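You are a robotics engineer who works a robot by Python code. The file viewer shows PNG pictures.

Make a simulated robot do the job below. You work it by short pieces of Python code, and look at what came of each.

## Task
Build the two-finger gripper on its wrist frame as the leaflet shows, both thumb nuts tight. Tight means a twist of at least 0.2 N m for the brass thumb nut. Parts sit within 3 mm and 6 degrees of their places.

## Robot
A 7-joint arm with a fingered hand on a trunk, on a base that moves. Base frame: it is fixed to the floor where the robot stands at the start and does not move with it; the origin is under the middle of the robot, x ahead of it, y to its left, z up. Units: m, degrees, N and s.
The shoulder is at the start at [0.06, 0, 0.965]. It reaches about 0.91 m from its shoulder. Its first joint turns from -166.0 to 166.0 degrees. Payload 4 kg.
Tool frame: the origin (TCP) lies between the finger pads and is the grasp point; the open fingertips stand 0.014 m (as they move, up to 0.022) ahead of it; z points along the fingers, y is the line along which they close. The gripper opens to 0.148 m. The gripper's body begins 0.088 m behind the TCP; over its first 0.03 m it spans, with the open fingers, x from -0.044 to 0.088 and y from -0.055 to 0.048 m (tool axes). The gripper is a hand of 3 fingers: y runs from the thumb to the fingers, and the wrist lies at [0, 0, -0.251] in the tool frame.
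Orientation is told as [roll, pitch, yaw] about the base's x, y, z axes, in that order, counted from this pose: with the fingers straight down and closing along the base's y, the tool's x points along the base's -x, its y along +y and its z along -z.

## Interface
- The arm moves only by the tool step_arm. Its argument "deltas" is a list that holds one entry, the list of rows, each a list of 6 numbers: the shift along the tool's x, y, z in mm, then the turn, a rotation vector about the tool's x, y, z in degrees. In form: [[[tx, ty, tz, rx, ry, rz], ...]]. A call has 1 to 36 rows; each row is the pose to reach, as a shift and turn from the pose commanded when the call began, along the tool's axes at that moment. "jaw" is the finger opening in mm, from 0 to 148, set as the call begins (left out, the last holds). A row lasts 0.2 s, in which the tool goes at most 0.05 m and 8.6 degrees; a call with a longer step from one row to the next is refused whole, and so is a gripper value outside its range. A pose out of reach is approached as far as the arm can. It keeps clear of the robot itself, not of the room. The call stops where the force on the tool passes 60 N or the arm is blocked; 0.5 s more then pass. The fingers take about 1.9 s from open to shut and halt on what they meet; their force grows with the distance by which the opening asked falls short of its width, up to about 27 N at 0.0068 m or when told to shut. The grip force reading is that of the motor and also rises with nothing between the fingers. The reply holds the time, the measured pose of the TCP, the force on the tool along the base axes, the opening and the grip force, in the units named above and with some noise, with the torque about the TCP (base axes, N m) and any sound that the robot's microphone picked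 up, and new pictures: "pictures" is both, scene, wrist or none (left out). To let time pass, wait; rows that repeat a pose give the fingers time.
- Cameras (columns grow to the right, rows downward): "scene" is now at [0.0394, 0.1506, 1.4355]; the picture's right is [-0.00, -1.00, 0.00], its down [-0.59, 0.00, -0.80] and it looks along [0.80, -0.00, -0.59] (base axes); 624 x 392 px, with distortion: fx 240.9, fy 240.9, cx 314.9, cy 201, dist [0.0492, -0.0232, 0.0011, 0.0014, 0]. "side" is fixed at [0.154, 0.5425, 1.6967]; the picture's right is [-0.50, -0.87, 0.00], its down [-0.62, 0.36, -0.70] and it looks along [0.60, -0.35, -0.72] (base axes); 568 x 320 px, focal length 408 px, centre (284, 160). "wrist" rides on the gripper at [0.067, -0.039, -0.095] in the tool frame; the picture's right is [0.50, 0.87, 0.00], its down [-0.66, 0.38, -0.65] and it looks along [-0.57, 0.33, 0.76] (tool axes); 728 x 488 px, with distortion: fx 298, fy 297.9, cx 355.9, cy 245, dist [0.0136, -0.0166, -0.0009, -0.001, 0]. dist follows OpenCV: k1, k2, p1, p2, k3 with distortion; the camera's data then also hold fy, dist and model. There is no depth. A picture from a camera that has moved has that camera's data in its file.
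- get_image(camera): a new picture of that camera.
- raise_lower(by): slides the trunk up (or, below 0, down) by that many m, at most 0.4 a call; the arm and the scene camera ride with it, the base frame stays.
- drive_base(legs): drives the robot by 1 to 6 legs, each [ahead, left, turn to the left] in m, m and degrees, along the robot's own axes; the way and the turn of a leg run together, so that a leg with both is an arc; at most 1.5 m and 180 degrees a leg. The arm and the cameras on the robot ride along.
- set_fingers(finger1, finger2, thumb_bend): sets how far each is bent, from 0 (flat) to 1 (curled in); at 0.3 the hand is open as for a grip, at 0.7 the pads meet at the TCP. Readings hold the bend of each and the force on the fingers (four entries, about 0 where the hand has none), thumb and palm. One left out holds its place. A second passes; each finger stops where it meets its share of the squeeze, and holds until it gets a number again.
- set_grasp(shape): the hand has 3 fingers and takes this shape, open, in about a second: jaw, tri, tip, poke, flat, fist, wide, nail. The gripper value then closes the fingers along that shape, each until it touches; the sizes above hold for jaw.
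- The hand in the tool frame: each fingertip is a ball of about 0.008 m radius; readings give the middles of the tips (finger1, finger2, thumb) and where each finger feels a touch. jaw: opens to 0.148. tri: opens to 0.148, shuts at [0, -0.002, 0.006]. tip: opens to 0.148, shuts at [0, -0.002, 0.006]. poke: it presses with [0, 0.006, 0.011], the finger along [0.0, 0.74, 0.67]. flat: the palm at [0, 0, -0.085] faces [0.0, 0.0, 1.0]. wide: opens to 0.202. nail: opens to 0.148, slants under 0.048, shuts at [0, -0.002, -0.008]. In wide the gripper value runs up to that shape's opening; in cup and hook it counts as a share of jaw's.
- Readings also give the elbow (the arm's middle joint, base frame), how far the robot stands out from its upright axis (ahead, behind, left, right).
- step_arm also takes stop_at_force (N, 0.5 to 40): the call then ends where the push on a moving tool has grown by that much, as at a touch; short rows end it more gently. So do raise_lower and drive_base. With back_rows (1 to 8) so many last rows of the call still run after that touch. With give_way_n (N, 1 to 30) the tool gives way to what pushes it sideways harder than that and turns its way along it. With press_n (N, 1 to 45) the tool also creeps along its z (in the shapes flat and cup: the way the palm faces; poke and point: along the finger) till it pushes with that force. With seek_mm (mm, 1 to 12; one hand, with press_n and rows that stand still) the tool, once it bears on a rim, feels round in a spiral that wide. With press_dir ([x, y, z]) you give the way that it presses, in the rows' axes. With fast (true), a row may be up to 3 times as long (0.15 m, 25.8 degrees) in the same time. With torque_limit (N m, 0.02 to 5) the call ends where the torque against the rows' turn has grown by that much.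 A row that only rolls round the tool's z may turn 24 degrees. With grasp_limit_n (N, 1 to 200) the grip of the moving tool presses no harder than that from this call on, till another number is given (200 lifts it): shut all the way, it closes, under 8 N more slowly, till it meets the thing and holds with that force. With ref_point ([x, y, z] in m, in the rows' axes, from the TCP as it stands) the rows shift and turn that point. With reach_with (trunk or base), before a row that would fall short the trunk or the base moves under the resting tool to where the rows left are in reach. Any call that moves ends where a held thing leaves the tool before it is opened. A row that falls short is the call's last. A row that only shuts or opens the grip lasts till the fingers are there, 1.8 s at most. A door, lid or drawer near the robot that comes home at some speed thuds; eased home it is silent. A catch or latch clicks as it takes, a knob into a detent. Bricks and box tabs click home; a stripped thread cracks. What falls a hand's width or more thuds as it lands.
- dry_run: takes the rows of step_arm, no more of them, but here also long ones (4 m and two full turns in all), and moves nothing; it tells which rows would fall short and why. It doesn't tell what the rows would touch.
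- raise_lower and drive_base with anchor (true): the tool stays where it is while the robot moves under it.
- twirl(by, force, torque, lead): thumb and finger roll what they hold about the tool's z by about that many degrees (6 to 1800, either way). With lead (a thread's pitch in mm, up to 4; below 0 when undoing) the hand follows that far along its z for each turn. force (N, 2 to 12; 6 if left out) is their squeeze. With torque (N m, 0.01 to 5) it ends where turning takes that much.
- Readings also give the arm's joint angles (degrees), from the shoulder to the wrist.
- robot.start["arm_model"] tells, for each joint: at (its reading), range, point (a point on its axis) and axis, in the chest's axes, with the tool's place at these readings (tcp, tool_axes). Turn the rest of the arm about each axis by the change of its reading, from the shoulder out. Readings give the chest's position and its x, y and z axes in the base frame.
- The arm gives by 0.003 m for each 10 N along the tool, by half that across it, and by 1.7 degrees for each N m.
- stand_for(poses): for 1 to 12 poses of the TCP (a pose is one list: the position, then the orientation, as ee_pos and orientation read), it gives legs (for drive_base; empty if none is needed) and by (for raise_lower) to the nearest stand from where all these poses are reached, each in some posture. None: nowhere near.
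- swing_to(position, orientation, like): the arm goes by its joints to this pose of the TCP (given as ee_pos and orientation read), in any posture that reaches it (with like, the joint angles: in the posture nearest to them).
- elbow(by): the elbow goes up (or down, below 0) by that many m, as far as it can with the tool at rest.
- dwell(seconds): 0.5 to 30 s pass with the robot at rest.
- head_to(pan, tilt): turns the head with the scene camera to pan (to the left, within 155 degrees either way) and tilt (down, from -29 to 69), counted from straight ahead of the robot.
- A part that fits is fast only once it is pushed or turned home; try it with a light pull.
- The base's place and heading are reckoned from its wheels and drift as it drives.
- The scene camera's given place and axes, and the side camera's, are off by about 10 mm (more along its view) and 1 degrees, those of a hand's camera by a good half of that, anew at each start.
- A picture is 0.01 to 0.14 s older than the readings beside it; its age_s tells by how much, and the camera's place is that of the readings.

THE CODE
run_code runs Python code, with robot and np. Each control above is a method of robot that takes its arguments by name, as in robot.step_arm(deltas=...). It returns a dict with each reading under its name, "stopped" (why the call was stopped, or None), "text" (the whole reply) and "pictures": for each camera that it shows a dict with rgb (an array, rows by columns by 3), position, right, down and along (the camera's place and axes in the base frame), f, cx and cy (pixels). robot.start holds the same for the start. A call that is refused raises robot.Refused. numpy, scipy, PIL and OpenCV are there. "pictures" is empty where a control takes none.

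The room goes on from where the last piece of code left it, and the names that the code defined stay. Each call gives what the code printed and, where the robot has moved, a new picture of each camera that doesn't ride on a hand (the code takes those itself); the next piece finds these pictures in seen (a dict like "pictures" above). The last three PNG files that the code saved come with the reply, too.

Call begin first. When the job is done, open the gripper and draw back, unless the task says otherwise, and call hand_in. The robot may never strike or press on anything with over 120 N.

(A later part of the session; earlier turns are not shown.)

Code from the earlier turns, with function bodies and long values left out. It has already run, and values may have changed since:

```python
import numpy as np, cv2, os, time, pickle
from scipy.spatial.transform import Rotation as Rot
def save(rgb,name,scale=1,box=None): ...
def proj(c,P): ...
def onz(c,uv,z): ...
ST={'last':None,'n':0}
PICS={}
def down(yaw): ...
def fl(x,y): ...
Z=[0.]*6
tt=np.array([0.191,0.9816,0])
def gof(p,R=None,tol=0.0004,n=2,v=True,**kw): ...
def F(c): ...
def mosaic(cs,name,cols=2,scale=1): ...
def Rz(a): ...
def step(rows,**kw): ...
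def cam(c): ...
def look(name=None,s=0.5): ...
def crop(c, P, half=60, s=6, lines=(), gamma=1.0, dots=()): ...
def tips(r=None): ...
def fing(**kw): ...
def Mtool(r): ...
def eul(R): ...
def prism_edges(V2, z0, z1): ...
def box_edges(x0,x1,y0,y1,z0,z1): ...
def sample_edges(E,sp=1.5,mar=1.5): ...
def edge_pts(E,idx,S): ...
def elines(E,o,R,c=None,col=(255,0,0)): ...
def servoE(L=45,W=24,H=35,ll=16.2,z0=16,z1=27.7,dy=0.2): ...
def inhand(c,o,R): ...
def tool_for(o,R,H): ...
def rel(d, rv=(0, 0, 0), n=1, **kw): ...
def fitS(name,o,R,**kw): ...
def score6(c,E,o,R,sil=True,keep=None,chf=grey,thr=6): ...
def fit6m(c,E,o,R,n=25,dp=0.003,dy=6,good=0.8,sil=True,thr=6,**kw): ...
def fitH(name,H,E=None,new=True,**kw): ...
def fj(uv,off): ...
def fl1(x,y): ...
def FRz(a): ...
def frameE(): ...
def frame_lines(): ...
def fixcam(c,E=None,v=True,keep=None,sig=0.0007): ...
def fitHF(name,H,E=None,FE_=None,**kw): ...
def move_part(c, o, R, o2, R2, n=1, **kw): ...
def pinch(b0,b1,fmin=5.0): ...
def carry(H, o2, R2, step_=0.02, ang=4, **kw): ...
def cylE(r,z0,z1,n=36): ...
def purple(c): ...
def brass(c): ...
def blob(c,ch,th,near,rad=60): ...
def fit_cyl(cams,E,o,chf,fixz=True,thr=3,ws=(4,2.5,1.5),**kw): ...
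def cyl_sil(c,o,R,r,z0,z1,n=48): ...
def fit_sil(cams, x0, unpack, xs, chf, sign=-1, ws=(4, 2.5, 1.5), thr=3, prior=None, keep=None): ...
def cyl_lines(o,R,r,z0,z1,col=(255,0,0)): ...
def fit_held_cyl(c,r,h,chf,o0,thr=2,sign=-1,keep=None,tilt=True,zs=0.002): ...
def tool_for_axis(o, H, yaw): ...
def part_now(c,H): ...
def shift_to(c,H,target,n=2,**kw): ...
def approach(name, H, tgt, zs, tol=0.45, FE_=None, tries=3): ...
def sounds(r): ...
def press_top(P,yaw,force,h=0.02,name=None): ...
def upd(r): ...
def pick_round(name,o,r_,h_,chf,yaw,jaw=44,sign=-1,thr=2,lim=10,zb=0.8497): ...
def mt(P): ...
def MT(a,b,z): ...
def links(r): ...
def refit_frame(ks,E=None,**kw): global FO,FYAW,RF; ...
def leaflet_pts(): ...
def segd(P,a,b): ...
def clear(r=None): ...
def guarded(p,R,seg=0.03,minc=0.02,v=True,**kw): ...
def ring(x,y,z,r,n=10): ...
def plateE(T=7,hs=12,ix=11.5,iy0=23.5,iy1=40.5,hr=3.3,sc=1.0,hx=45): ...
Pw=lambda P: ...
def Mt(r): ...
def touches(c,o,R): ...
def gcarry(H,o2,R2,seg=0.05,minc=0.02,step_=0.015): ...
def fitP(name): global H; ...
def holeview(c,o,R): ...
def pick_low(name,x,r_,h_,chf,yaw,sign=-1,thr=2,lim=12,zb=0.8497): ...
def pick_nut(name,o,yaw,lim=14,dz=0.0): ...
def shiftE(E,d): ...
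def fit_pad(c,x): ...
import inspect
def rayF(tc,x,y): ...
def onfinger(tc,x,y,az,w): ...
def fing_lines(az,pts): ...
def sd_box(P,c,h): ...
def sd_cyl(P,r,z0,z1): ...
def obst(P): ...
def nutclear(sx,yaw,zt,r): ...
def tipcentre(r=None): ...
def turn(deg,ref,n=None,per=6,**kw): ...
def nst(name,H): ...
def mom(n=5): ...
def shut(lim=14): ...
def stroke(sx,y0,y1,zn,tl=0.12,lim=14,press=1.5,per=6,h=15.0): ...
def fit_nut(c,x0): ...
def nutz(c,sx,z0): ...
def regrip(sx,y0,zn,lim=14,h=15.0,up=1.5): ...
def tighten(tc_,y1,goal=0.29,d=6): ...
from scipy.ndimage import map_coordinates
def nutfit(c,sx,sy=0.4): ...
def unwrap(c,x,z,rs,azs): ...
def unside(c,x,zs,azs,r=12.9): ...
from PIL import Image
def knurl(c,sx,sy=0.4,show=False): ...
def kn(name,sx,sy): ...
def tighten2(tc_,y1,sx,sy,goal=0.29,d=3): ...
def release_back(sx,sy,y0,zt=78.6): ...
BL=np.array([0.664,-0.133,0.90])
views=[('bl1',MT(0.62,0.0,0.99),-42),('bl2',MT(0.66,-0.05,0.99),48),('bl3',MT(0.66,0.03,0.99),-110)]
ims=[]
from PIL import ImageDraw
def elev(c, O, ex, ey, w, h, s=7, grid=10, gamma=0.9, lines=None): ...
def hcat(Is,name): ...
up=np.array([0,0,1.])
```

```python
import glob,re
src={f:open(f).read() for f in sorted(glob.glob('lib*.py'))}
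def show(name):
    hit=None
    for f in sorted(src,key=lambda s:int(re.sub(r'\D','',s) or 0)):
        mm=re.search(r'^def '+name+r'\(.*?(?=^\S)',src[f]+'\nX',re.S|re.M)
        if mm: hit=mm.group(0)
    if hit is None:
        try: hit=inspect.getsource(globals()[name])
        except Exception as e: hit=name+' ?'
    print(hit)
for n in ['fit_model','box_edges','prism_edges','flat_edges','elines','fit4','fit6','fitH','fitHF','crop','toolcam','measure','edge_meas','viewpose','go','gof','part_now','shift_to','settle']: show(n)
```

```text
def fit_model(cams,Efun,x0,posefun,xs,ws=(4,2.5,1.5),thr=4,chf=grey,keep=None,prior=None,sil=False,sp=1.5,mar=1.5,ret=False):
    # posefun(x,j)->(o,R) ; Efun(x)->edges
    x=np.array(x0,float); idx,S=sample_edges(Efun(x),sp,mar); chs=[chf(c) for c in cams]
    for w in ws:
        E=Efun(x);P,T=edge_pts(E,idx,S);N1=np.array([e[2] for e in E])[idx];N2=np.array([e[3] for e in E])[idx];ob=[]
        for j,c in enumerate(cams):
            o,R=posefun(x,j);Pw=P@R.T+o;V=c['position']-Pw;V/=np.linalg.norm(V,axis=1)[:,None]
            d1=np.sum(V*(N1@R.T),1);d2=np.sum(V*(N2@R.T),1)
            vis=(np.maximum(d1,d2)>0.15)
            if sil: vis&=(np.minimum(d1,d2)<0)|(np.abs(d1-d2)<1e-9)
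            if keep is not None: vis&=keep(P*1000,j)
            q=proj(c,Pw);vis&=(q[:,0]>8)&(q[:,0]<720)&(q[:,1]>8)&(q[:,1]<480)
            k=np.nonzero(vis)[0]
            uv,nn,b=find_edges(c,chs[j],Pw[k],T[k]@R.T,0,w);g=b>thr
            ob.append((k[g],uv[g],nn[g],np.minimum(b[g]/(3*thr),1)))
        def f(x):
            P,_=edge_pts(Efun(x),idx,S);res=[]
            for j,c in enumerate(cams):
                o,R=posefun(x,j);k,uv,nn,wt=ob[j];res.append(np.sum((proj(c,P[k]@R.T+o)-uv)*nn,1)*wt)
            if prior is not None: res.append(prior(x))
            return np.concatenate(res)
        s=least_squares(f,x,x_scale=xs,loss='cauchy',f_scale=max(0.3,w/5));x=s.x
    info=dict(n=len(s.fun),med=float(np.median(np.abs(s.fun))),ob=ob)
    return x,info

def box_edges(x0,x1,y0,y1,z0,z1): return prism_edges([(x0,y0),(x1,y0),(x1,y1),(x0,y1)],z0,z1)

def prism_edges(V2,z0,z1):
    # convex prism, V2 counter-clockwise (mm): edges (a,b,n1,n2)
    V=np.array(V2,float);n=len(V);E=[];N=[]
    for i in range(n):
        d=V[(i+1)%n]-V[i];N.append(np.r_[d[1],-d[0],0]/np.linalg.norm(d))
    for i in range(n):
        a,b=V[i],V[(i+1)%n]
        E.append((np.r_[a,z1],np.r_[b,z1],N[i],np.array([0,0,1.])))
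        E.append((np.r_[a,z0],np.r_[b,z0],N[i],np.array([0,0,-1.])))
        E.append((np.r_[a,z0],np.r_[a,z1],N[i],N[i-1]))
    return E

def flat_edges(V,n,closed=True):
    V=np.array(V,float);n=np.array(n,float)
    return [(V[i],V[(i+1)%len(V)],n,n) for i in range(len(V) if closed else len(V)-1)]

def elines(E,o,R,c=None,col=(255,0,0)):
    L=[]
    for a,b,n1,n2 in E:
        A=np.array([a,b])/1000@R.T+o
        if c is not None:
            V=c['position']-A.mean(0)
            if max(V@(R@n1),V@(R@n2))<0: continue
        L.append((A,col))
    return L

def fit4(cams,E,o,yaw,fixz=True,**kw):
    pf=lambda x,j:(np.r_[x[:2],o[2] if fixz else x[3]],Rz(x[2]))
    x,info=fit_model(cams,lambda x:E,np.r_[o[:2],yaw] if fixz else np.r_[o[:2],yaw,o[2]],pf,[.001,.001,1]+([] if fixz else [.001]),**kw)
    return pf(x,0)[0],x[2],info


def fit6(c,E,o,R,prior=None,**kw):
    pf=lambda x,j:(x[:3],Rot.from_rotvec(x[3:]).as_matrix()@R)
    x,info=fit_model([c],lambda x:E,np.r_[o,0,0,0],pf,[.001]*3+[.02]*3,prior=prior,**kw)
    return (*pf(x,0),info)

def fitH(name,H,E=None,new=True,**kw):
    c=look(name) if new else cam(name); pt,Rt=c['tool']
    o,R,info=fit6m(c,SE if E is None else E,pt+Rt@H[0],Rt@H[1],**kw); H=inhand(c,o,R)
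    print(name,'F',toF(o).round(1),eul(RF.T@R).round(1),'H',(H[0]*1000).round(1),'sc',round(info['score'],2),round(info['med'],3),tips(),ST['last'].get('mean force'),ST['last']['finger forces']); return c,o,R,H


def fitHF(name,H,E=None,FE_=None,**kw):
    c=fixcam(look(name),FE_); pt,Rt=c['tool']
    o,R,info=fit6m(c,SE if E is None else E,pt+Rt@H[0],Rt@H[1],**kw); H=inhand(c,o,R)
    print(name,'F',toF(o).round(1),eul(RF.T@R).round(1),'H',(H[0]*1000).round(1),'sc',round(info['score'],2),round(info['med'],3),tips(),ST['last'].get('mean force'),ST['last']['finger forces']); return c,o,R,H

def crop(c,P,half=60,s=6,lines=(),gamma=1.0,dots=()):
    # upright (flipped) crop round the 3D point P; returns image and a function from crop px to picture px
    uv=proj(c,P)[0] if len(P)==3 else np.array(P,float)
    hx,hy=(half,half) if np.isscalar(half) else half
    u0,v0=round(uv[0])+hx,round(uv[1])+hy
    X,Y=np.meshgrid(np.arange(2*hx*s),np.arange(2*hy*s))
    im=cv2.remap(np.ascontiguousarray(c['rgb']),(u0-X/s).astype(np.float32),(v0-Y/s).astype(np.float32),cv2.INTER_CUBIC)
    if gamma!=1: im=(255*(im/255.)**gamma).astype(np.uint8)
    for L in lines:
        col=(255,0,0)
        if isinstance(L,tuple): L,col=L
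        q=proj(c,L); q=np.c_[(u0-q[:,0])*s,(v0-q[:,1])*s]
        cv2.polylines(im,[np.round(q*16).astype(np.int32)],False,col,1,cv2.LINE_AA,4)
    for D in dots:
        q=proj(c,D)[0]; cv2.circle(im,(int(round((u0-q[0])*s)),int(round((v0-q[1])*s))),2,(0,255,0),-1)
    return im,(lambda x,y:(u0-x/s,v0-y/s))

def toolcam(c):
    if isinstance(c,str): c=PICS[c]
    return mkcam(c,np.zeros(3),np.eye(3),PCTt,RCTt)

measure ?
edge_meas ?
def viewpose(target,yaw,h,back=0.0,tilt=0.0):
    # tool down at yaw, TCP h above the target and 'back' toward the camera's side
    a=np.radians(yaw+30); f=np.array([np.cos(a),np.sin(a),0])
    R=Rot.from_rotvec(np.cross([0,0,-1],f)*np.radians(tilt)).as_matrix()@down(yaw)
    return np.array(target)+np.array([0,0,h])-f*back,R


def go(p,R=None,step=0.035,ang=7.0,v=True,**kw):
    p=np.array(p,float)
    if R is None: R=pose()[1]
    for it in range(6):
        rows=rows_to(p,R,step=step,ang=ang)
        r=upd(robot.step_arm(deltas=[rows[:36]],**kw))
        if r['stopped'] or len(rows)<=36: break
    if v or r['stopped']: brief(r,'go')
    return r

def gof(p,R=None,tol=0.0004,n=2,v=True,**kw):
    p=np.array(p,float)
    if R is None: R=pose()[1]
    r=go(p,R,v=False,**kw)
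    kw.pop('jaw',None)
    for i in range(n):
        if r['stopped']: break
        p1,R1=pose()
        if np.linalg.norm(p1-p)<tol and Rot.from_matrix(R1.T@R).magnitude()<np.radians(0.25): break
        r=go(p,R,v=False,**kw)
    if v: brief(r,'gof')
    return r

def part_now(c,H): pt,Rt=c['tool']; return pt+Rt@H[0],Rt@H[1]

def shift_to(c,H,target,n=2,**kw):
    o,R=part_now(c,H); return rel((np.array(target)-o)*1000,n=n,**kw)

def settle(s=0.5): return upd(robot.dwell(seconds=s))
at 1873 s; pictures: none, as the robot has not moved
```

```python
def xprism(V,x0,x1):
    # prism along x with outline V (y,z), counter-clockwise seen from +x
    E=prism_edges(V,x0,x1); f=lambda v:np.array([v[2],v[0],v[1]])
    return [(f(a),f(b),f(n1),f(n2)) for a,b,n1,n2 in E]
LK=['wx','ty','gap','hb','s','fx','fy','tx','tyy','th','bx','bh','px','pt','p0','p1']
def link_edges(q,parts='fbtp'):
    wx,ty,gap,hb,s,fx,fy,tx,tyy,th,bx,bh,px,pt,p0,p1=q; zt=gap+hb; E=[]
    if 'f' in parts: E+=[e for e in box_edges(-fx,fx,-fy,fy,-4,0) if max(e[0][2],e[1][2])>-1]
    if 'b' in parts: E+=xprism([(-ty,gap),(ty,gap),(s+ty,zt),(s-ty,zt)],-wx,wx)
    if 't' in parts:
        E+=[e for e in box_edges(-tx,tx,s-tyy,s+tyy,zt+bh,zt+th) if max(e[0][2],e[1][2])>zt+bh+1]
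        E+=[e for e in box_edges(-bx,bx,s-tyy,s+tyy,zt,zt+bh) if not(abs(e[0][0]-e[1][0])>1 and e[0][2]>zt+1)]
    if 'p' in parts:
        yy=lambda z:-ty+s*(z-gap)/hb
        E+=xprism([(yy(p0)-pt,p0),(yy(p0),p0),(yy(p1),p1),(yy(p1)-pt,p1)],-px,px)
    return E
q0=np.array([11,7.8,7,48,15,11,8,6.5,3,17,9,3.5,9,3.2,12,52.])
oB=MT(0.670,-0.0225,0.869); oO=MT(0.667,-0.178,0.869); RY=-12.1
def ov(k,E,o,R,half=(60,72),s=5,zc=0.035,c=None): 
    c=cam(k) if c is None else c
    return crop(c,o+R@[0,0.005,zc],half,s,elines(E,o,R,c),0.9)[0]
def grid_(ims,name,n=3):
    ims=[Image.fromarray(i) for i in ims]; w,h=ims[0].size; o=Image.new('RGB',(w*min(n,len(ims)),h*((len(ims)+n-1)//n)))
    for i,I in enumerate(ims): o.paste(I,(w*(i%n),h*(i//n)))
    o.save(name)
E=link_edges(q0)
grid_([ov(k,E,oB,Rz(RY),(48,72)) for k in ['bl1','bl2','bl3','sv1','nA0']]+[ov('sv2',E,oO,Rz(RY+180),(48,72))],'a.png')
```

```text
at 1873 s; pictures: a.png
```

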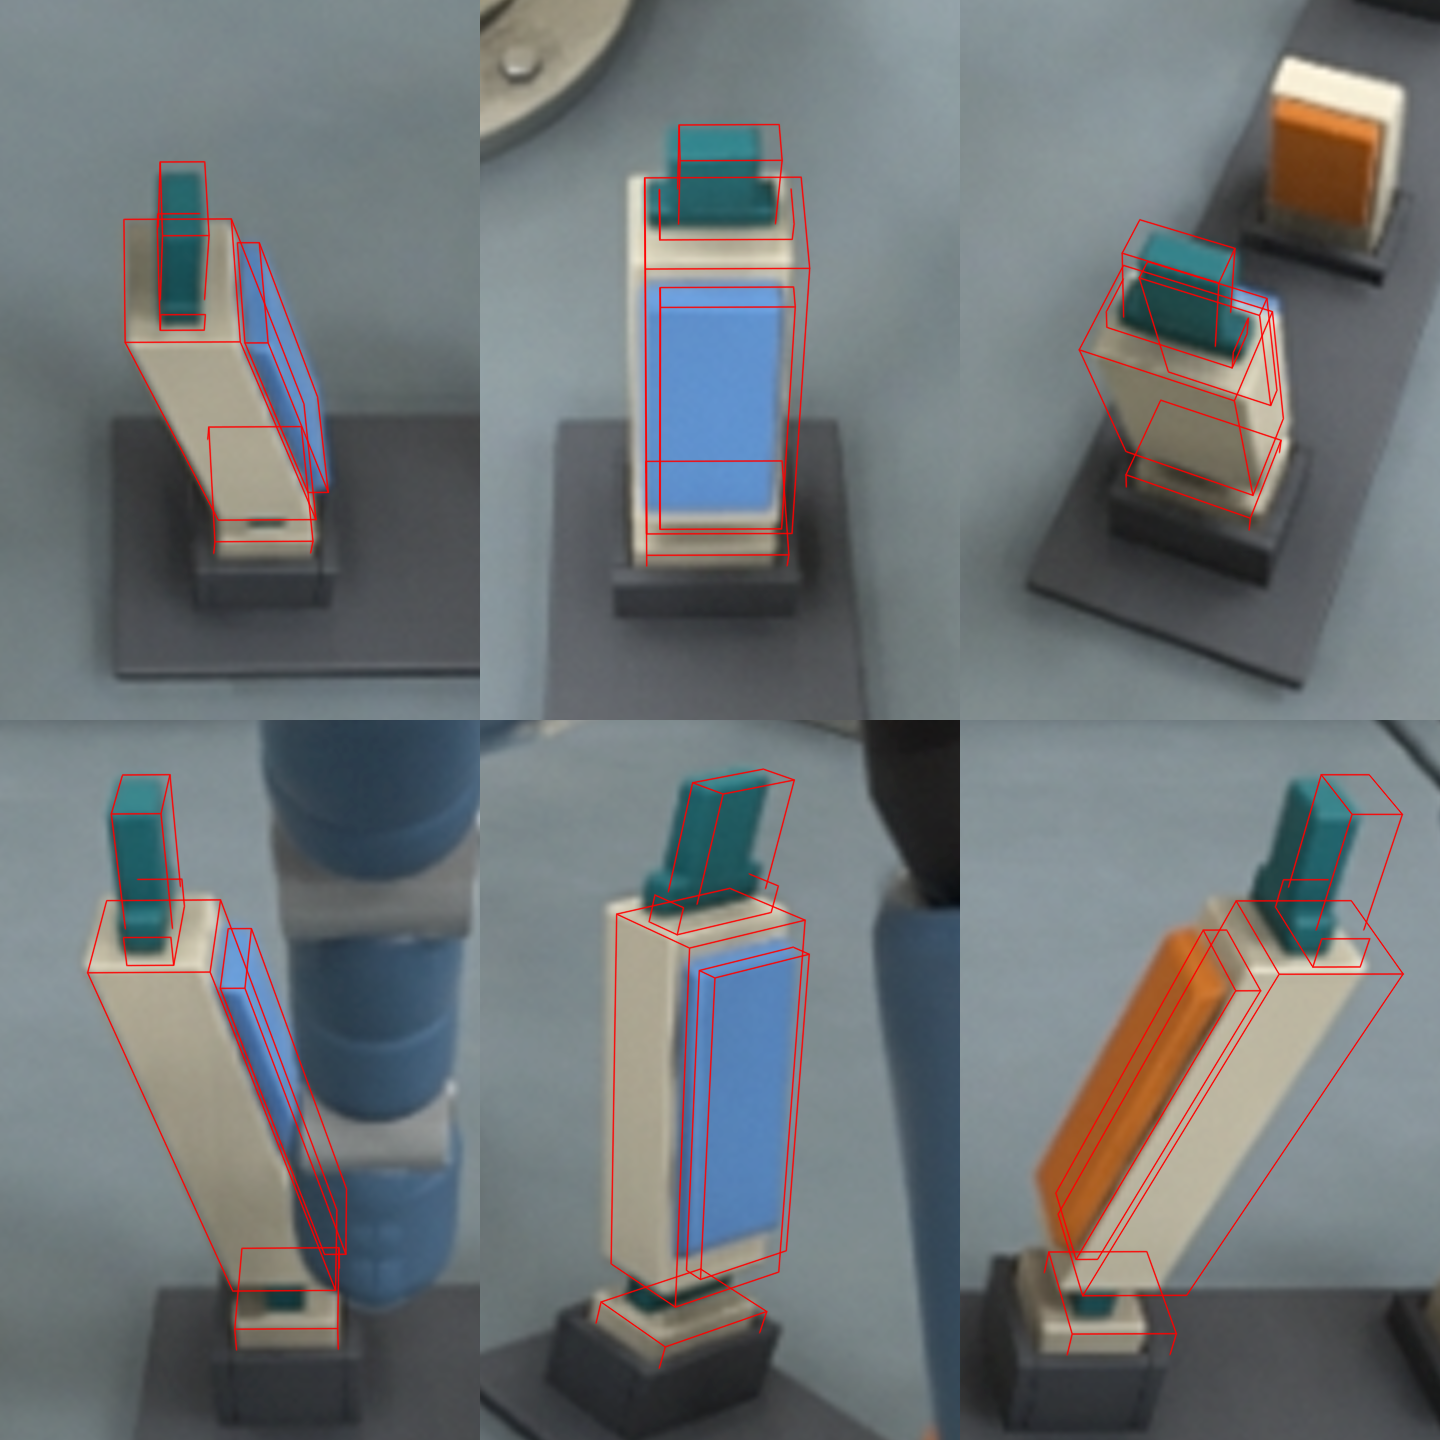

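```python
from scipy.optimize import least_squares
def planes_of(E):
    Pl={}
    for a,b,n1,n2 in E:
        for n in (n1,n2): Pl[tuple(np.round(np.r_[n,n@a],4))]=np.r_[n,n@a]
    return np.array(list(Pl.values()))
def hidden(P,C,solids,eps=0.35):
    hid=np.zeros(len(P),bool); D=C-P
    for Pl in solids:
        num=(Pl[:,3]-eps)[None]-P@Pl[:,:3].T; den=D@Pl[:,:3].T
        with np.errstate(divide='ignore',invalid='ignore'): t_=num/den
        t0=np.max(np.where(den<0,t_,0),1); t1=np.min(np.where(den>0,t_,1),1)
        hid|=(t1>np.maximum(t0,0))&~np.any((np.abs(den)<1e-12)&(num<0),1)
    return hid
def finger_caps(r):
    T=np.array(r['fingertips'])*1000; caps=[]
    for i,az in enumerate((30,150,-90)):
        e=np.array([np.cos(np.radians(az)),np.sin(np.radians(az)),0]); rr=T[i]@e
        j2r=np.interp(rr,[8,23,46,82],[27,40,58,84] if i<2 else [22,34,54,84]); j2z=np.interp(rr,[8,23,46,82],[-5,-8,-12,-16] if i<2 else [-12,-14,-15,-16])
        j1r=np.interp(rr,[8,23,46,82],[48,53,60,68]); J2=e*j2r+[0,0,j2z]; J1=e*j1r+[0,0,-42]
        caps+=[(T[i],J2,11),(J2,J1,12.5),(J1,e*38+[0,0,-90],15)]
    return caps
def by_fingers(c,Pw):
    pt,Rt=c['tool']; P=(Pw-pt)@Rt*1000; C=(c['position']-pt)@Rt*1000; hid=np.zeros(len(P),bool)
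    if 'rd' not in c: return hid
    for a,b,rad in finger_caps(c['rd']):
        for s_ in np.linspace(0,1,9):
            q=a+(b-a)*s_; D=P-C; t_=np.clip(((q-C)@D.T)/(D**2).sum(1),0,1); hid|=np.linalg.norm(C+D*t_[:,None]-q,axis=1)<rad
    return hid
def rgb_edges(c,Pw,Tw,w):
    q=proj(c,Pw); tq=proj(c,Pw+Tw*1e-4)-q; tq/=np.linalg.norm(tq,axis=1)[:,None]+1e-12; nn=np.c_[-tq[:,1],tq[:,0]]
    s_=np.arange(-w-0.75,w+0.76,0.25); im=c['rgb'].astype(float); V=0
    for dt in (-0.7,0,0.7):
        U=q[:,None]+nn[:,None]*s_[None,:,None]+tq[:,None]*dt
        V=V+np.stack([map_coordinates(im[...,k],[U[...,1],U[...,0]],order=1) for k in range(3)],-1)/3
    G=V[:,6:]-V[:,:-6]; G=np.sqrt((G**2).mean(-1))/1.5; sc=s_[3:-3]
    i=np.argmax(G*np.exp(-0.5*(sc/(1.3*w))**2),1); i=np.clip(i,1,len(sc)-2); ar=np.arange(len(q))
    g0,g1,g2=G[ar,i-1],G[ar,i],G[ar,i+1]; ok=(g1>=g0)&(g1>=g2)
    d=sc[i]+0.25*np.clip((g0-g2)/(2*(g0-2*g1+g2)-1e-9),-1,1)
    return q+nn*d[:,None],nn,g1*ok
def fit_solid(cams,Mfun,x0,posefun,xs,ws=(4,2.5,1.5),thr=5,prior=None,keep=None,sp=1.2,extra=None):
    # Mfun(x,j)->(edges,solids)
    x=np.array(x0,float)
    for w in ws:
        ob=[]
        for j,c in enumerate(cams):
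            E,sol=Mfun(x,j); idx,S=sample_edges(E,sp,1.0); P,T=edge_pts(E,idx,S); o,R=posefun(x,j); Pw=P@R.T+o
            C=R.T@(c['position']-o)*1000; V=C-P*1000; V/=np.linalg.norm(V,axis=1)[:,None]
            d1=np.sum(V*np.array([e[2] for e in E])[idx],1); d2=np.sum(V*np.array([e[3] for e in E])[idx],1)
            vis=(np.maximum(d1,d2)>0.12)&~((np.minimum(d1,d2)>0)&(np.minimum(d1,d2)<0.12))&~hidden(P*1000,C,[planes_of(s) for s in sol])&~by_fingers(c,Pw)
            if keep is not None: vis&=keep(P*1000,j)
            q=proj(c,Pw); vis&=(q[:,0]>8)&(q[:,0]<720)&(q[:,1]>8)&(q[:,1]<445); k=np.nonzero(vis)[0]
            uv,nn,b=rgb_edges(c,Pw[k],T[k]@R.T,w); g=b>thr
            ob.append((idx[k[g]],S[k[g]],uv[g],nn[g],np.minimum(b[g]/(4*thr),1),len(k)))
        def f(x):
            res=[]
            for j,c in enumerate(cams):
                o,R=posefun(x,j); idx,S,uv,nn,wt,_=ob[j]; P,_=edge_pts(Mfun(x,j)[0],idx,S); res.append(np.sum((proj(c,P@R.T+o)-uv)*nn,1)*wt)
            if prior is not None: res.append(np.atleast_1d(prior(x)))
            return np.concatenate(res)
        s=least_squares(f,x,x_scale=xs,loss='cauchy',f_scale=max(0.3,w/5),max_nfev=25); x=s.x
    try: sd=np.sqrt(np.diag(np.linalg.inv(s.jac.T@s.jac)))*0.5
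    except Exception: sd=None
    return x,dict(n=len(s.fun),of=sum(o_[5] for o_ in ob),med=round(float(np.median(np.abs(s.fun))),3),sd=sd,ob=ob)
def link_model(q,parts='fbtp'):
    wx,ty,gap,hb,s,fx,fy,tx,tyy,th,bx,bh,px,pt,p0,p1=q; zt=gap+hb; yy=lambda z:-ty+s*(z-gap)/hb
    sol=[box_edges(-fx,fx,-fy,fy,-14,0),xprism([(-ty,gap),(ty,gap),(s+ty,zt),(s-ty,zt)],-wx,wx),box_edges(-tx,tx,s-tyy,s+tyy,zt,zt+th),box_edges(-bx,bx,s-tyy,s+tyy,zt,zt+bh),
         xprism([(yy(p0)-pt,p0),(yy(p0),p0),(yy(p1),p1),(yy(p1)-pt,p1)],-px,px),box_edges(-bx,bx,-3,3,0,gap)]
    return link_edges(q,parts),sol
print(type(PICS['sv1']),list(PICS['sv1'].keys())); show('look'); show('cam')
```

```text
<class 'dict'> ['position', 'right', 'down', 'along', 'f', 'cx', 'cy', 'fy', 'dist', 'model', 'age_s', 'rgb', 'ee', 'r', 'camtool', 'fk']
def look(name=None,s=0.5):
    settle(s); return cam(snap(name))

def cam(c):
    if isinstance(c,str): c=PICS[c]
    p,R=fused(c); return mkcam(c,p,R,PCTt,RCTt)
at 1873 s; pictures: none, as the robot has not moved
```

```python
def by_fingers(c,Pw):
    pt,Rt=c['tool']; P=(Pw-pt)@Rt*1000; C=(c['position']-pt)@Rt*1000; hid=np.zeros(len(P),bool)
    for a,b,rad in finger_caps(c['r']):
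        for s_ in np.linspace(0,1,9):
            q=a+(b-a)*s_; D=P-C; t_=np.clip(((q-C)@D.T)/(D**2).sum(1),0,1); hid|=np.linalg.norm(C+D*t_[:,None]-q,axis=1)<rad
    return hid
print(list(cam('sv1').keys()))
import time; t0=time.time()
ks=['bl1','bl2','bl3','sv1','nA0','sv2']; cams=[cam(k) for k in ks]+[cam('sv2')]; nv=len(cams)
oB=MT(0.668,-0.0215,0.869); oO=MT(0.666,-0.173,0.869)
def pf(x,j):
    d=x[28+3*min(j,5):31+3*min(j,5)]/1000
    if j<6: return x[16:19]+d,Rot.from_euler('ZYX',[x[19],x[20],x[21]],degrees=True).as_matrix()
    return x[22:25]+d,Rot.from_euler('ZYX',[x[25],x[26],x[27]],degrees=True).as_matrix()
x0=np.r_[q0,oB,RY,0,0,oO,RY+180,0,0,np.zeros(18)]
pr=lambda x:np.r_[(x[:16]-q0)/4,x[28:]/0.3,x[20:22]/0.3,x[26:28]/0.3,(x[25]-x[19]-180)/0.5,(x[24]-x[18])/0.0002]
x,info=fit_solid(cams,lambda x,j:link_model(x[:16]),x0,pf,np.r_[np.ones(16),[.001]*3,1,1,1,[.001]*3,1,1,1,np.ones(18)],ws=(4,2.5,1.5),prior=pr)
print(time.time()-t0,info['n'],info['of'],info['med']); print(dict(zip(LK,x[:16].round(2)))); print(mt(x[16:19]),x[19:22],mt(x[22:25]),x[25:28]); print(x[28:].reshape(-1,3).round(2))
qL=x[:16]; E=link_edges(qL)
grid_([ov(None,E,*pf(x,j),(48,72),c=cams[j]) for j in (0,1,2,3,4,6)],'a.png')
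```

```text
['position', 'right', 'down', 'along', 'f', 'cx', 'cy', 'fy', 'dist', 'model', 'age_s', 'rgb', 'ee', 'r', 'camtool', 'fk', 'tool']
25.389469146728516 1335 2170 0.181
{'wx': np.float64(10.87), 'ty': np.float64(7.45), 'gap': np.float64(8.87), 'hb': np.float64(47.37), 's': np.float64(14.88), 'fx': np.float64(11.09), 'fy': np.float64(8.25), 'tx': np.float64(6.16), 'tyy': np.float64(2.51), 'th': np.float64(15.79), 'bx': np.float64(8.75), 'bh': np.float64(1.0), 'px': np.float64(10.78), 'pt': np.float64(2.5), 'p0': np.float64(11.94), 'p1': np.float64(52.96)}
[ 0.6677 -0.0223  0.8694] [-11.4988  -0.008   -0.321 ] [ 0.6661 -0.1733  0.8691] [168.9664   0.1688  -0.0272]
[[-0.06 -0.36  0.45]
 [ 0.04  0.02 -0.44]
 [ 0.9   0.12 -0.2 ]
 [-0.04 -0.01  0.1 ]
 [-0.05  0.08  0.12]
 [ 0.03 -0.06 -0.13]]
at 1873 s; pictures: a.png
```

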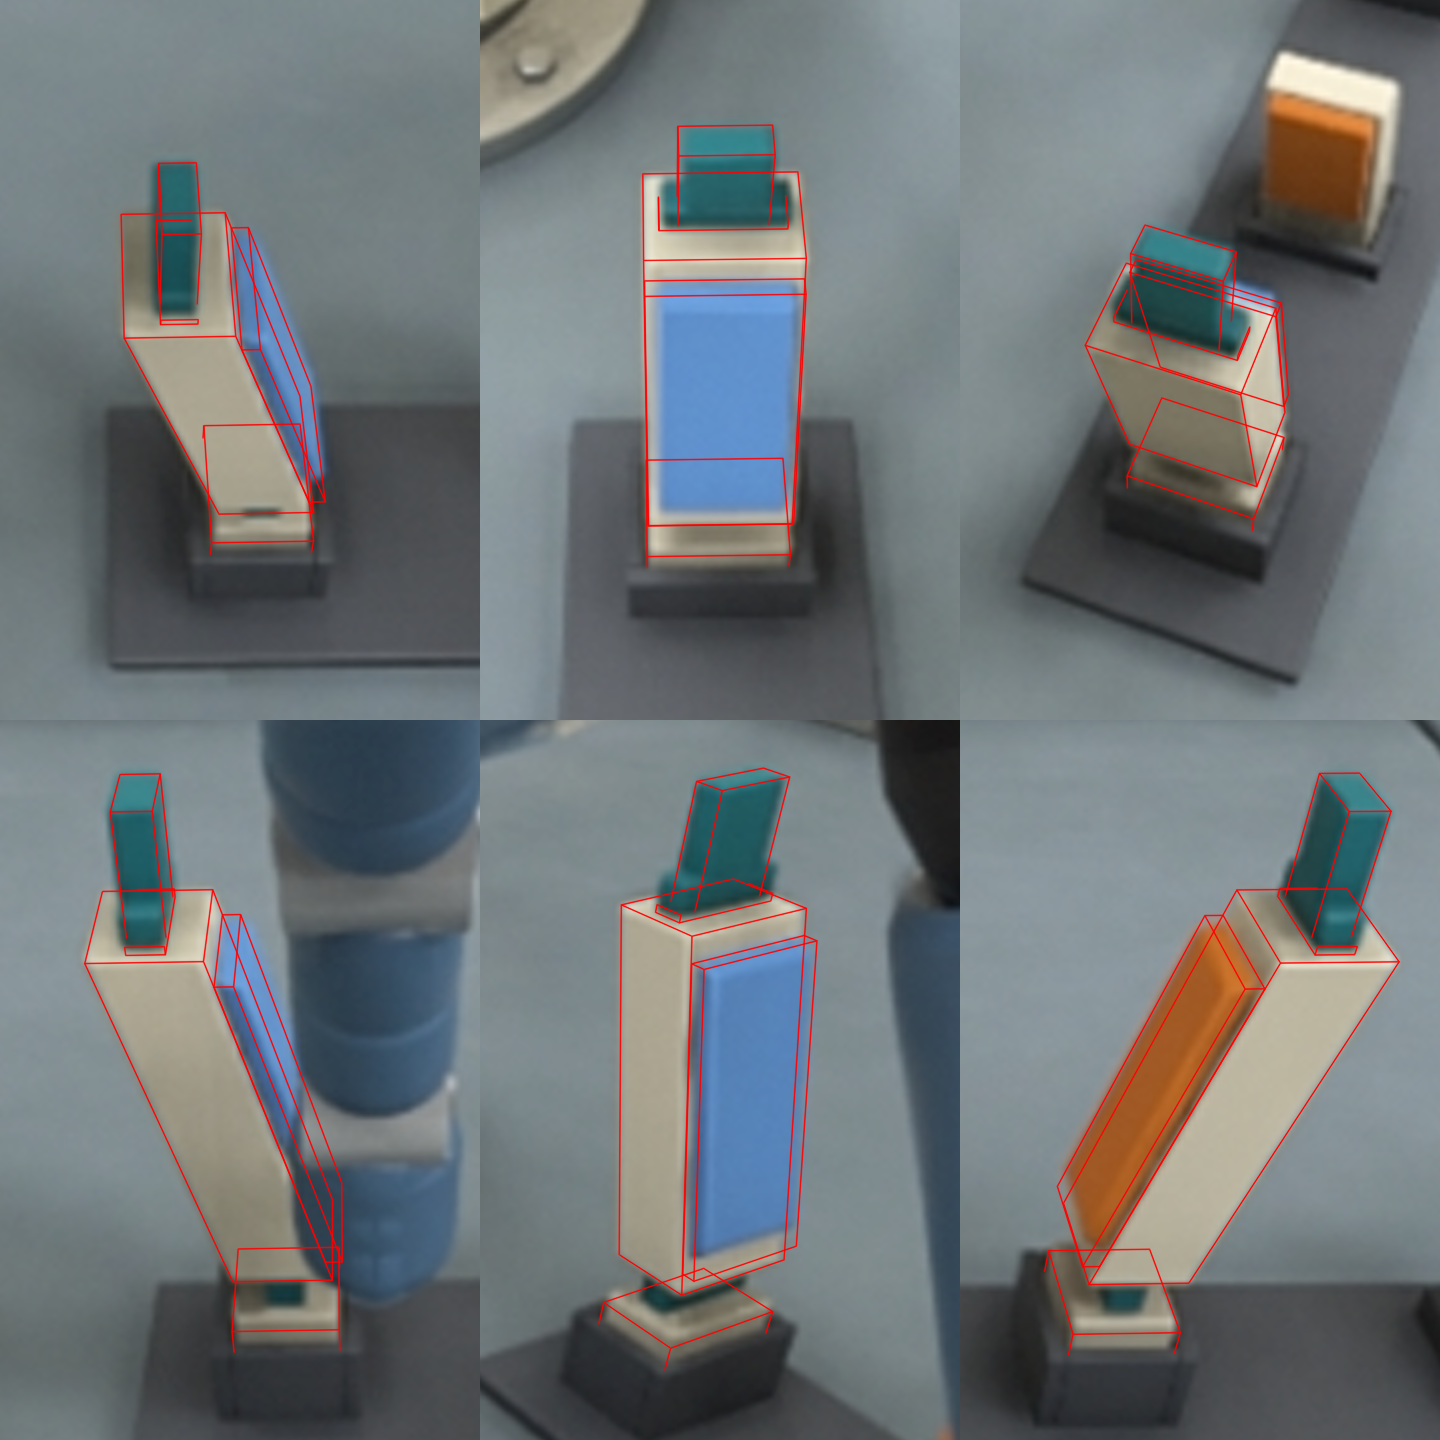

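```python
qL=x[:16].copy(); oB,RBl=pf(np.r_[x[:28],np.zeros(18)],0); oO,ROl=pf(np.r_[x[:28],np.zeros(18)],6)
# origin moved up to the real top of the foot; pad by hand
oB=oB+[0,0,0.0011]; oO=oO+[0,0,0.0011]
qL=np.array([10.9,7.5,7.8,47.4,14.9,11.0,8.1,6.15,2.7,15.8,8.9,4.0,9.0,3.0,14.0,51.0])
GL=np.array([0,7.3,7.8+23.2])/1000
def pinch_pose(o,R,G,yaw,r=18.8):
    Rt=down(yaw); return o+R@G-Rt@Mtool(r),Rt
guarded(MT(0.56,-0.1,1.0),down(-42),seg=0.06,v=False)
fing(finger1=0.56,thumb_bend=0.56,finger2=0.46)
pP,RP=pinch_pose(oB,RBl,GL,48.4); print(pP)
guarded(pP+[0,0,0.085],RP,seg=0.06,v=False); print(ST['last']['joint angles'])
def fit_part(c,model,o,R,ws=(3,2,1.5),sp_=0.003,sr=3.0,keep=None,thr=5,v=True):
    pf_=lambda x,j:(o+x[:3],Rot.from_rotvec(np.radians(x[3:])).as_matrix()@R)
    x,info=fit_solid([c],lambda x,j:model,np.zeros(6),pf_,[.001]*3+[1]*3,ws=ws,prior=lambda x:np.r_[x[:3]/sp_,x[3:]/sr]*0.5,keep=keep,thr=thr)
    if v: print('  fit d',(x[:3]*1000).round(2),x[3:].round(2),info['n'],info['of'],info['med'],'sd',(info['sd']*[1000,1000,1000,1,1,1]).round(2))
    return pf_(x,0)
LM=link_model(qL,'bt')
c=look('bp0'); o,R=fit_part(c,LM,oB,RBl,sp_=0.001,sr=0.5)
save(crop(c,o+[0,0,0.04],(110,85),6,elines(link_edges(qL),o,R,c),0.9)[0],'a.png')
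```

```text
{'finger1': 0.56, 'thumb_bend': 0.56, 'finger2': 0.46} [0.47, 0.38, 0.56] (r48.4 a29 z12.2) (r66.9 a151 z8.2) (r51.3 a-90 z10.9) [0.0, 0.1, 0.0, 0.0, 0.1, 0.1] 0.0709 0.1 None
[ 0.6545 -0.1329  0.9075]
[31.9, 28.9, 30.7, 108.3, -18.7, 48.1, -140.9]
  fit d [ 0.17 -0.97  0.84] [-0.52  0.05 -0.31] 142 209 0.123 sd [0.18 0.58 0.64 0.63 0.28 0.57]
at 1884 s; pictures: scene, side, a.png
```

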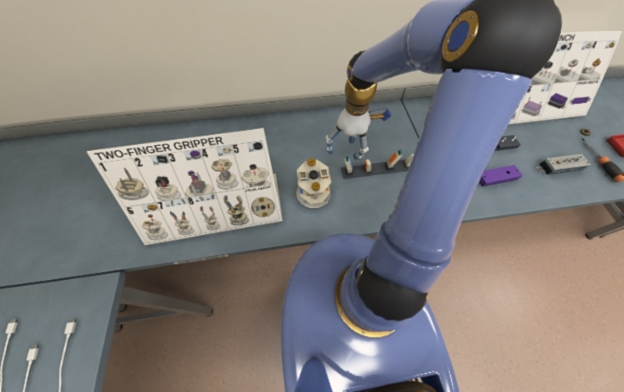

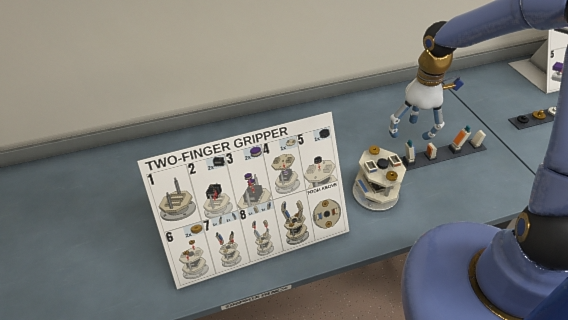

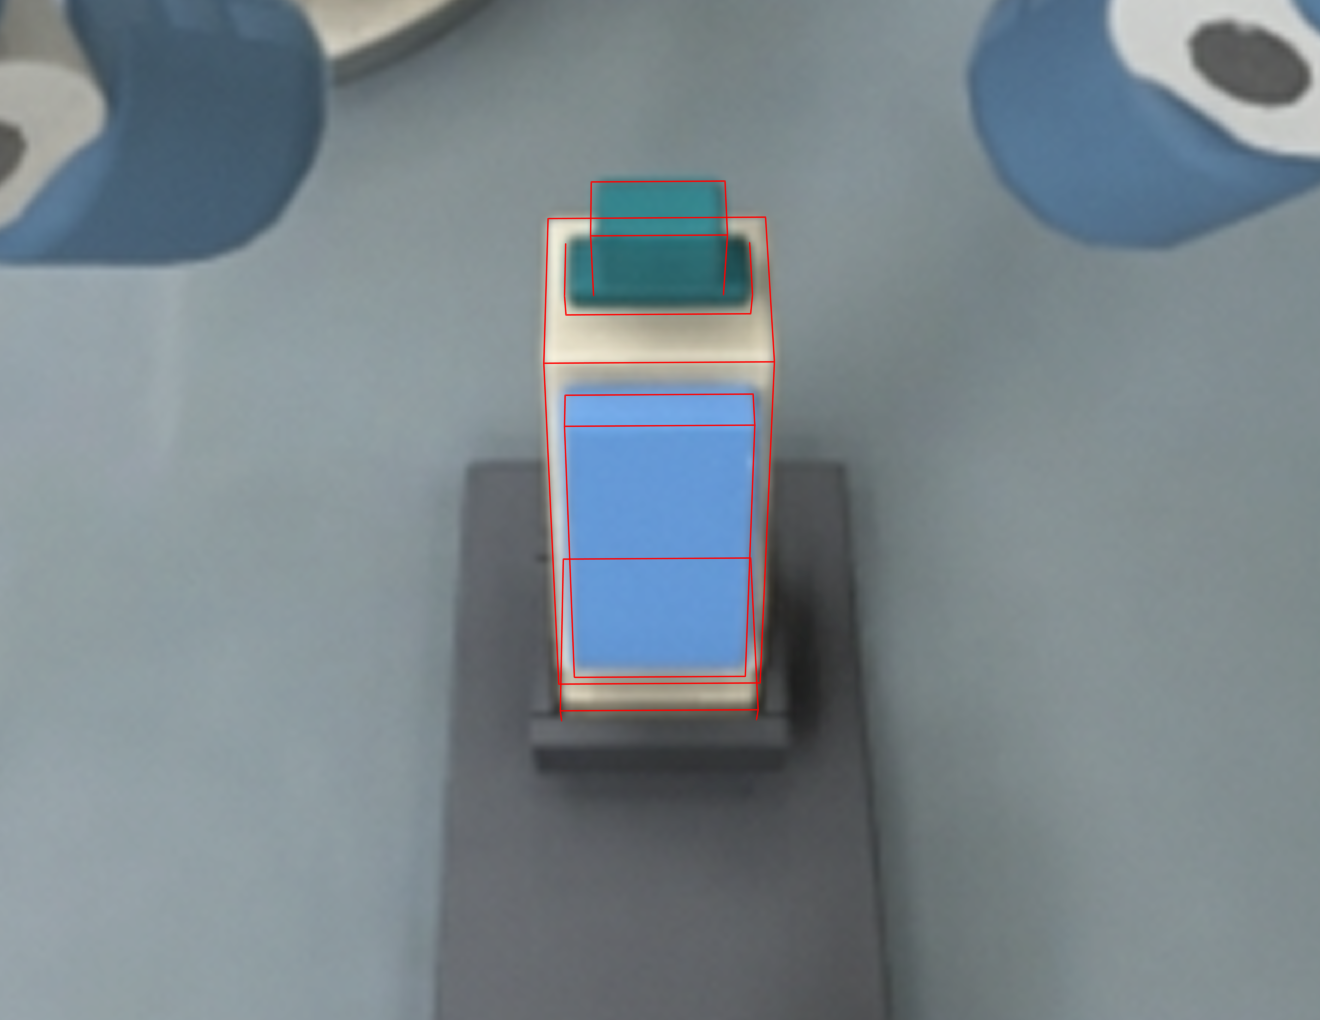

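```python
print(tips())
r=gof(pP+[0,0,0.03],RP,stop_at_force=3,v=False); print(r['stopped'])
r=gof(pP,RP,stop_at_force=3); c=look('bp1'); o,R=fit_part(c,LM,oB,RBl,sp_=0.001,sr=0.5)
Hh=inhand(c,o,R); g=(Hh[0]+Hh[1]@GL)*1000; print('grip point in tool',g.round(2),'want',(Mtool(18.8)*1000).round(2),tips())
save(crop(c,o+[0,0,0.035],(110,85),6,elines(link_edges(qL),o,R,c),0.9)[0],'a.png')
```

```text
(r34.1 a32 z6.1) (r52.4 a150 z5.7) (r33.8 a-89 z6.1)
None
gof time_s=1890.5 ee_pos=[0.6537, -0.1342, 0.9066] orientation=[-0.1, 0.0, 48.4] ft_force=[0.5, -0.6, 0.1] moment=[-0.01, 0.05, -0.01] grip_width=0.0442 grip_force=0.0 stopped=None
  fit d [-0.04  0.32  0.07] [-0.25 -0.2  -0.71] 146 208 0.089 sd [0.11 0.12 0.25 0.22 0.21 0.45]
grip point in tool [ 7.26 -3.95  6.2 ] want [ 8.14 -4.7   6.  ] (r34.1 a32 z6.1) (r52.4 a150 z5.7) (r33.8 a-89 z6.1)
at 1891 s; pictures: scene, side, a.png
```

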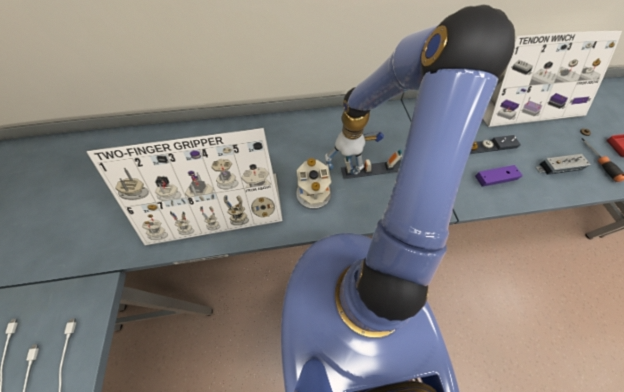

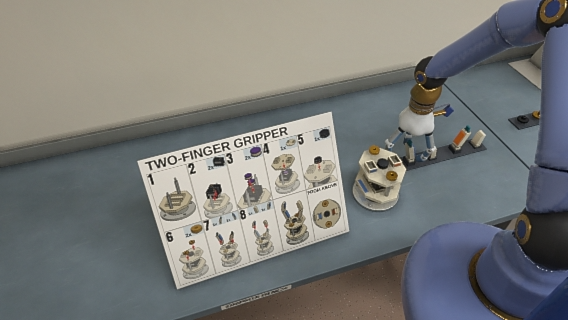

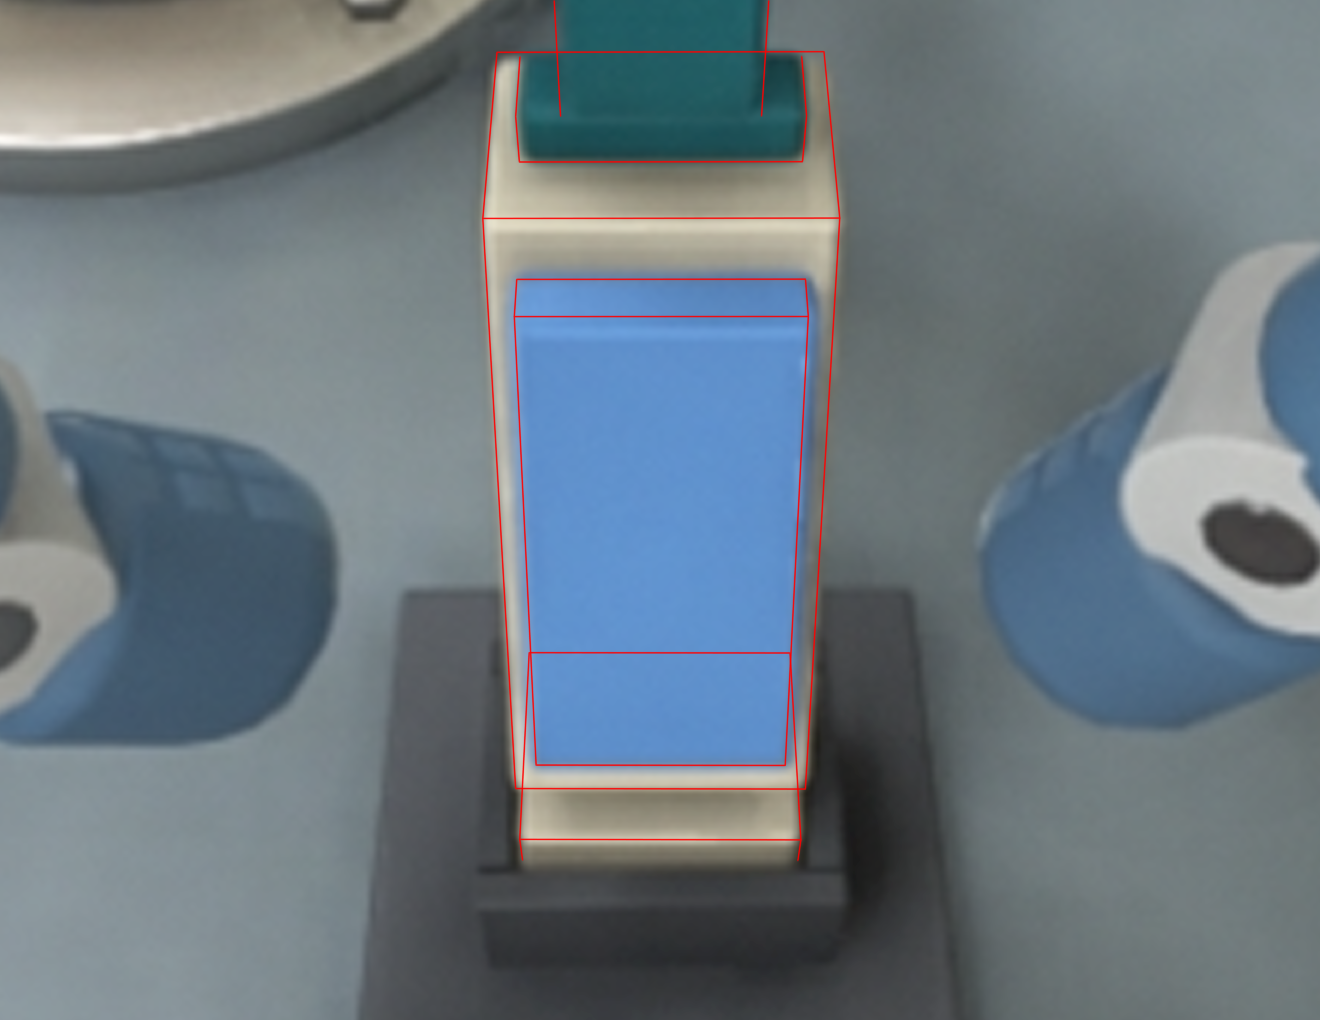

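```python
r=rel(tt*1.6,n=2)
fing(finger1=0.6,thumb_bend=0.6)
pinch(0.622,0.650)
c=look('bp2'); o,R=fit_part(c,LM,oB,RBl,sp_=0.002,sr=2); print(ST['last']['touch'],ST['last']['mean force'])
Hh=inhand(c,o,R); g=(Hh[0]+Hh[1]@GL)*1000; print('grip point in tool',g.round(2))
save(crop(c,o+[0,0,0.035],(110,100),5,elines(link_edges(qL),o,R,c),0.9)[0],'a.png')
```

```text
{'finger1': 0.6, 'thumb_bend': 0.6} [0.6, 0.46, 0.6] (r26.7 a29 z5.9) (r52.4 a150 z5.7) (r26.7 a-89 z5.1) [0.0, 0.1, 0.0, 0.1, 0.0, 0.1] 0.031 0.0 None
{'finger1': 0.622, 'thumb_bend': 0.622} [0.62, 0.46, 0.62] (r23.1 a30 z6.4) (r52.4 a150 z5.7) (r23.5 a-91 z5.4) [0.0, 0.0, 0.0, 0.1, 0.0, 0.1] 0.0244 0.1 None
{'finger1': 0.65, 'thumb_bend': 0.65} [0.63, 0.46, 0.64] (r19.1 a35 z6.4) (r52.4 a150 z5.7) (r16.6 a-89 z5.1) [9.6, 0.0, 0.1, 0.0, 9.1, 0.0] 0.0177 9.5 None
pinch (r19.1 a35 z6.4) (r52.4 a150 z5.7) (r16.6 a-89 z5.1) [9.8, 0.0, 0.1, 0.0, 8.9, 0.0]
  fit d [-0.48  0.17 -1.73] [-0.41  0.39  1.1 ] 86 182 0.147 sd [0.22 0.29 0.65 0.62 0.43 0.78]
[[0.0131, 0.0062, 0.0068], None, [0.0032, -0.0136, 0.0059]] [-1.0, -0.03, 0.06]
grip point in tool [ 8.22 -3.5   7.61]
at 1896 s; pictures: scene, side, a.png
```

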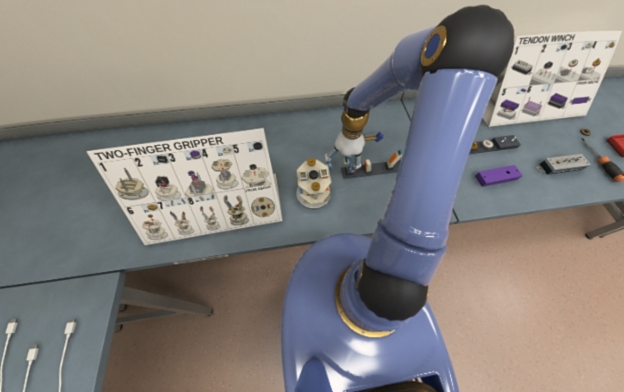

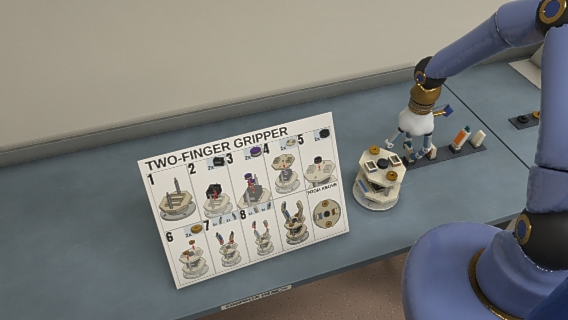

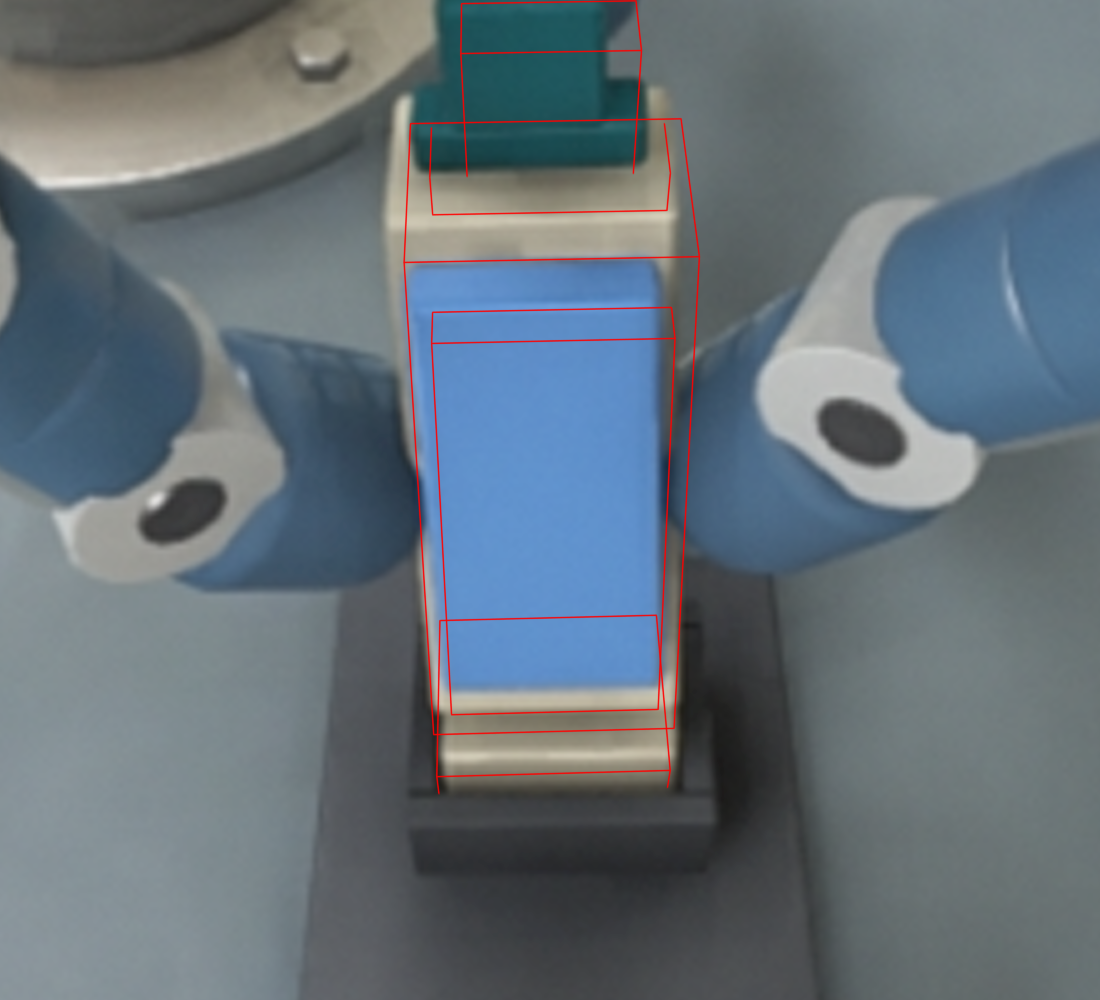

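```python
def score_part(c,model,o,R,thr=5):
    E,sol=model; idx,S=sample_edges(E,1.2,1.0); P,T=edge_pts(E,idx,S); Pw=P@R.T+o
    C=R.T@(c['position']-o)*1000; V=C-P*1000; V/=np.linalg.norm(V,axis=1)[:,None]
    d1=np.sum(V*np.array([e[2] for e in E])[idx],1); d2=np.sum(V*np.array([e[3] for e in E])[idx],1)
    k=(np.maximum(d1,d2)>0.12)&~hidden(P*1000,C,[planes_of(s) for s in sol])&~by_fingers(c,Pw)
    uv,nn,b=rgb_edges(c,Pw[k],T[k]@R.T,1.5); d=np.abs(np.sum((proj(c,Pw[k])-uv)*nn,1))
    return float(np.mean((b>thr)*np.exp(-0.5*(d/0.7)**2)))
def fit_multi(c,model,o,R,pivot,rng=(3,3),good=0.6,**kw):
    # tries turns about the pivot (part axes, m) and small shifts
    cands=[]
    for ax in np.arange(-rng[0],rng[0]+.1,1.0):
        for ay in np.arange(-rng[1],rng[1]+.1,1.0):
            for d in ([0,0,0],[1,0,0],[-1,0,0],[0,1,0],[0,-1,0]):
                R2=R@Rot.from_rotvec(np.radians([ax,ay,0])).as_matrix(); o2=o+R@pivot-R2@pivot+R@np.array(d)/1000
                cands.append((score_part(c,model,o2,R2),o2,R2))
    cands.sort(key=lambda t_:-t_[0]); best=None
    for s_,o2,R2 in cands[:5]:
        o3,R3=fit_part(c,model,o2,R2,v=False,**kw); s3=score_part(c,model,o3,R3)
        if best is None or s3>best[0]: best=(s3,o3,R3)
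        if s3>good: break
    return best[1],best[2],round(best[0],2)
LM=link_model(qL,'fbtp')
print(score_part(cam('bp1'),LM,*fit_part(cam('bp1'),LM,oB,RBl)))
o,R,sc=fit_multi(c,LM,oB,RBl,np.array([0,0,-0.008]),(4,3)); print(sc,(RBl.T@(o-oB)*1000).round(2),eul(RBl.T@R))
save(crop(c,o+[0,0,0.04],(110,100),5,elines(link_edges(qL),o,R,c),0.9)[0],'a.png')
```

```text
fit d [-0.19 -0.23  0.43] [-0.51  0.02 -0.38] 192 343 0.073 sd [0.09 0.09 0.21 0.18 0.16 0.34]
0.5174341377907641
0.52 [ 0.31 -0.1   1.32] [-2.9261 -2.42   -0.6282]
at 1896 s; pictures: a.png
```

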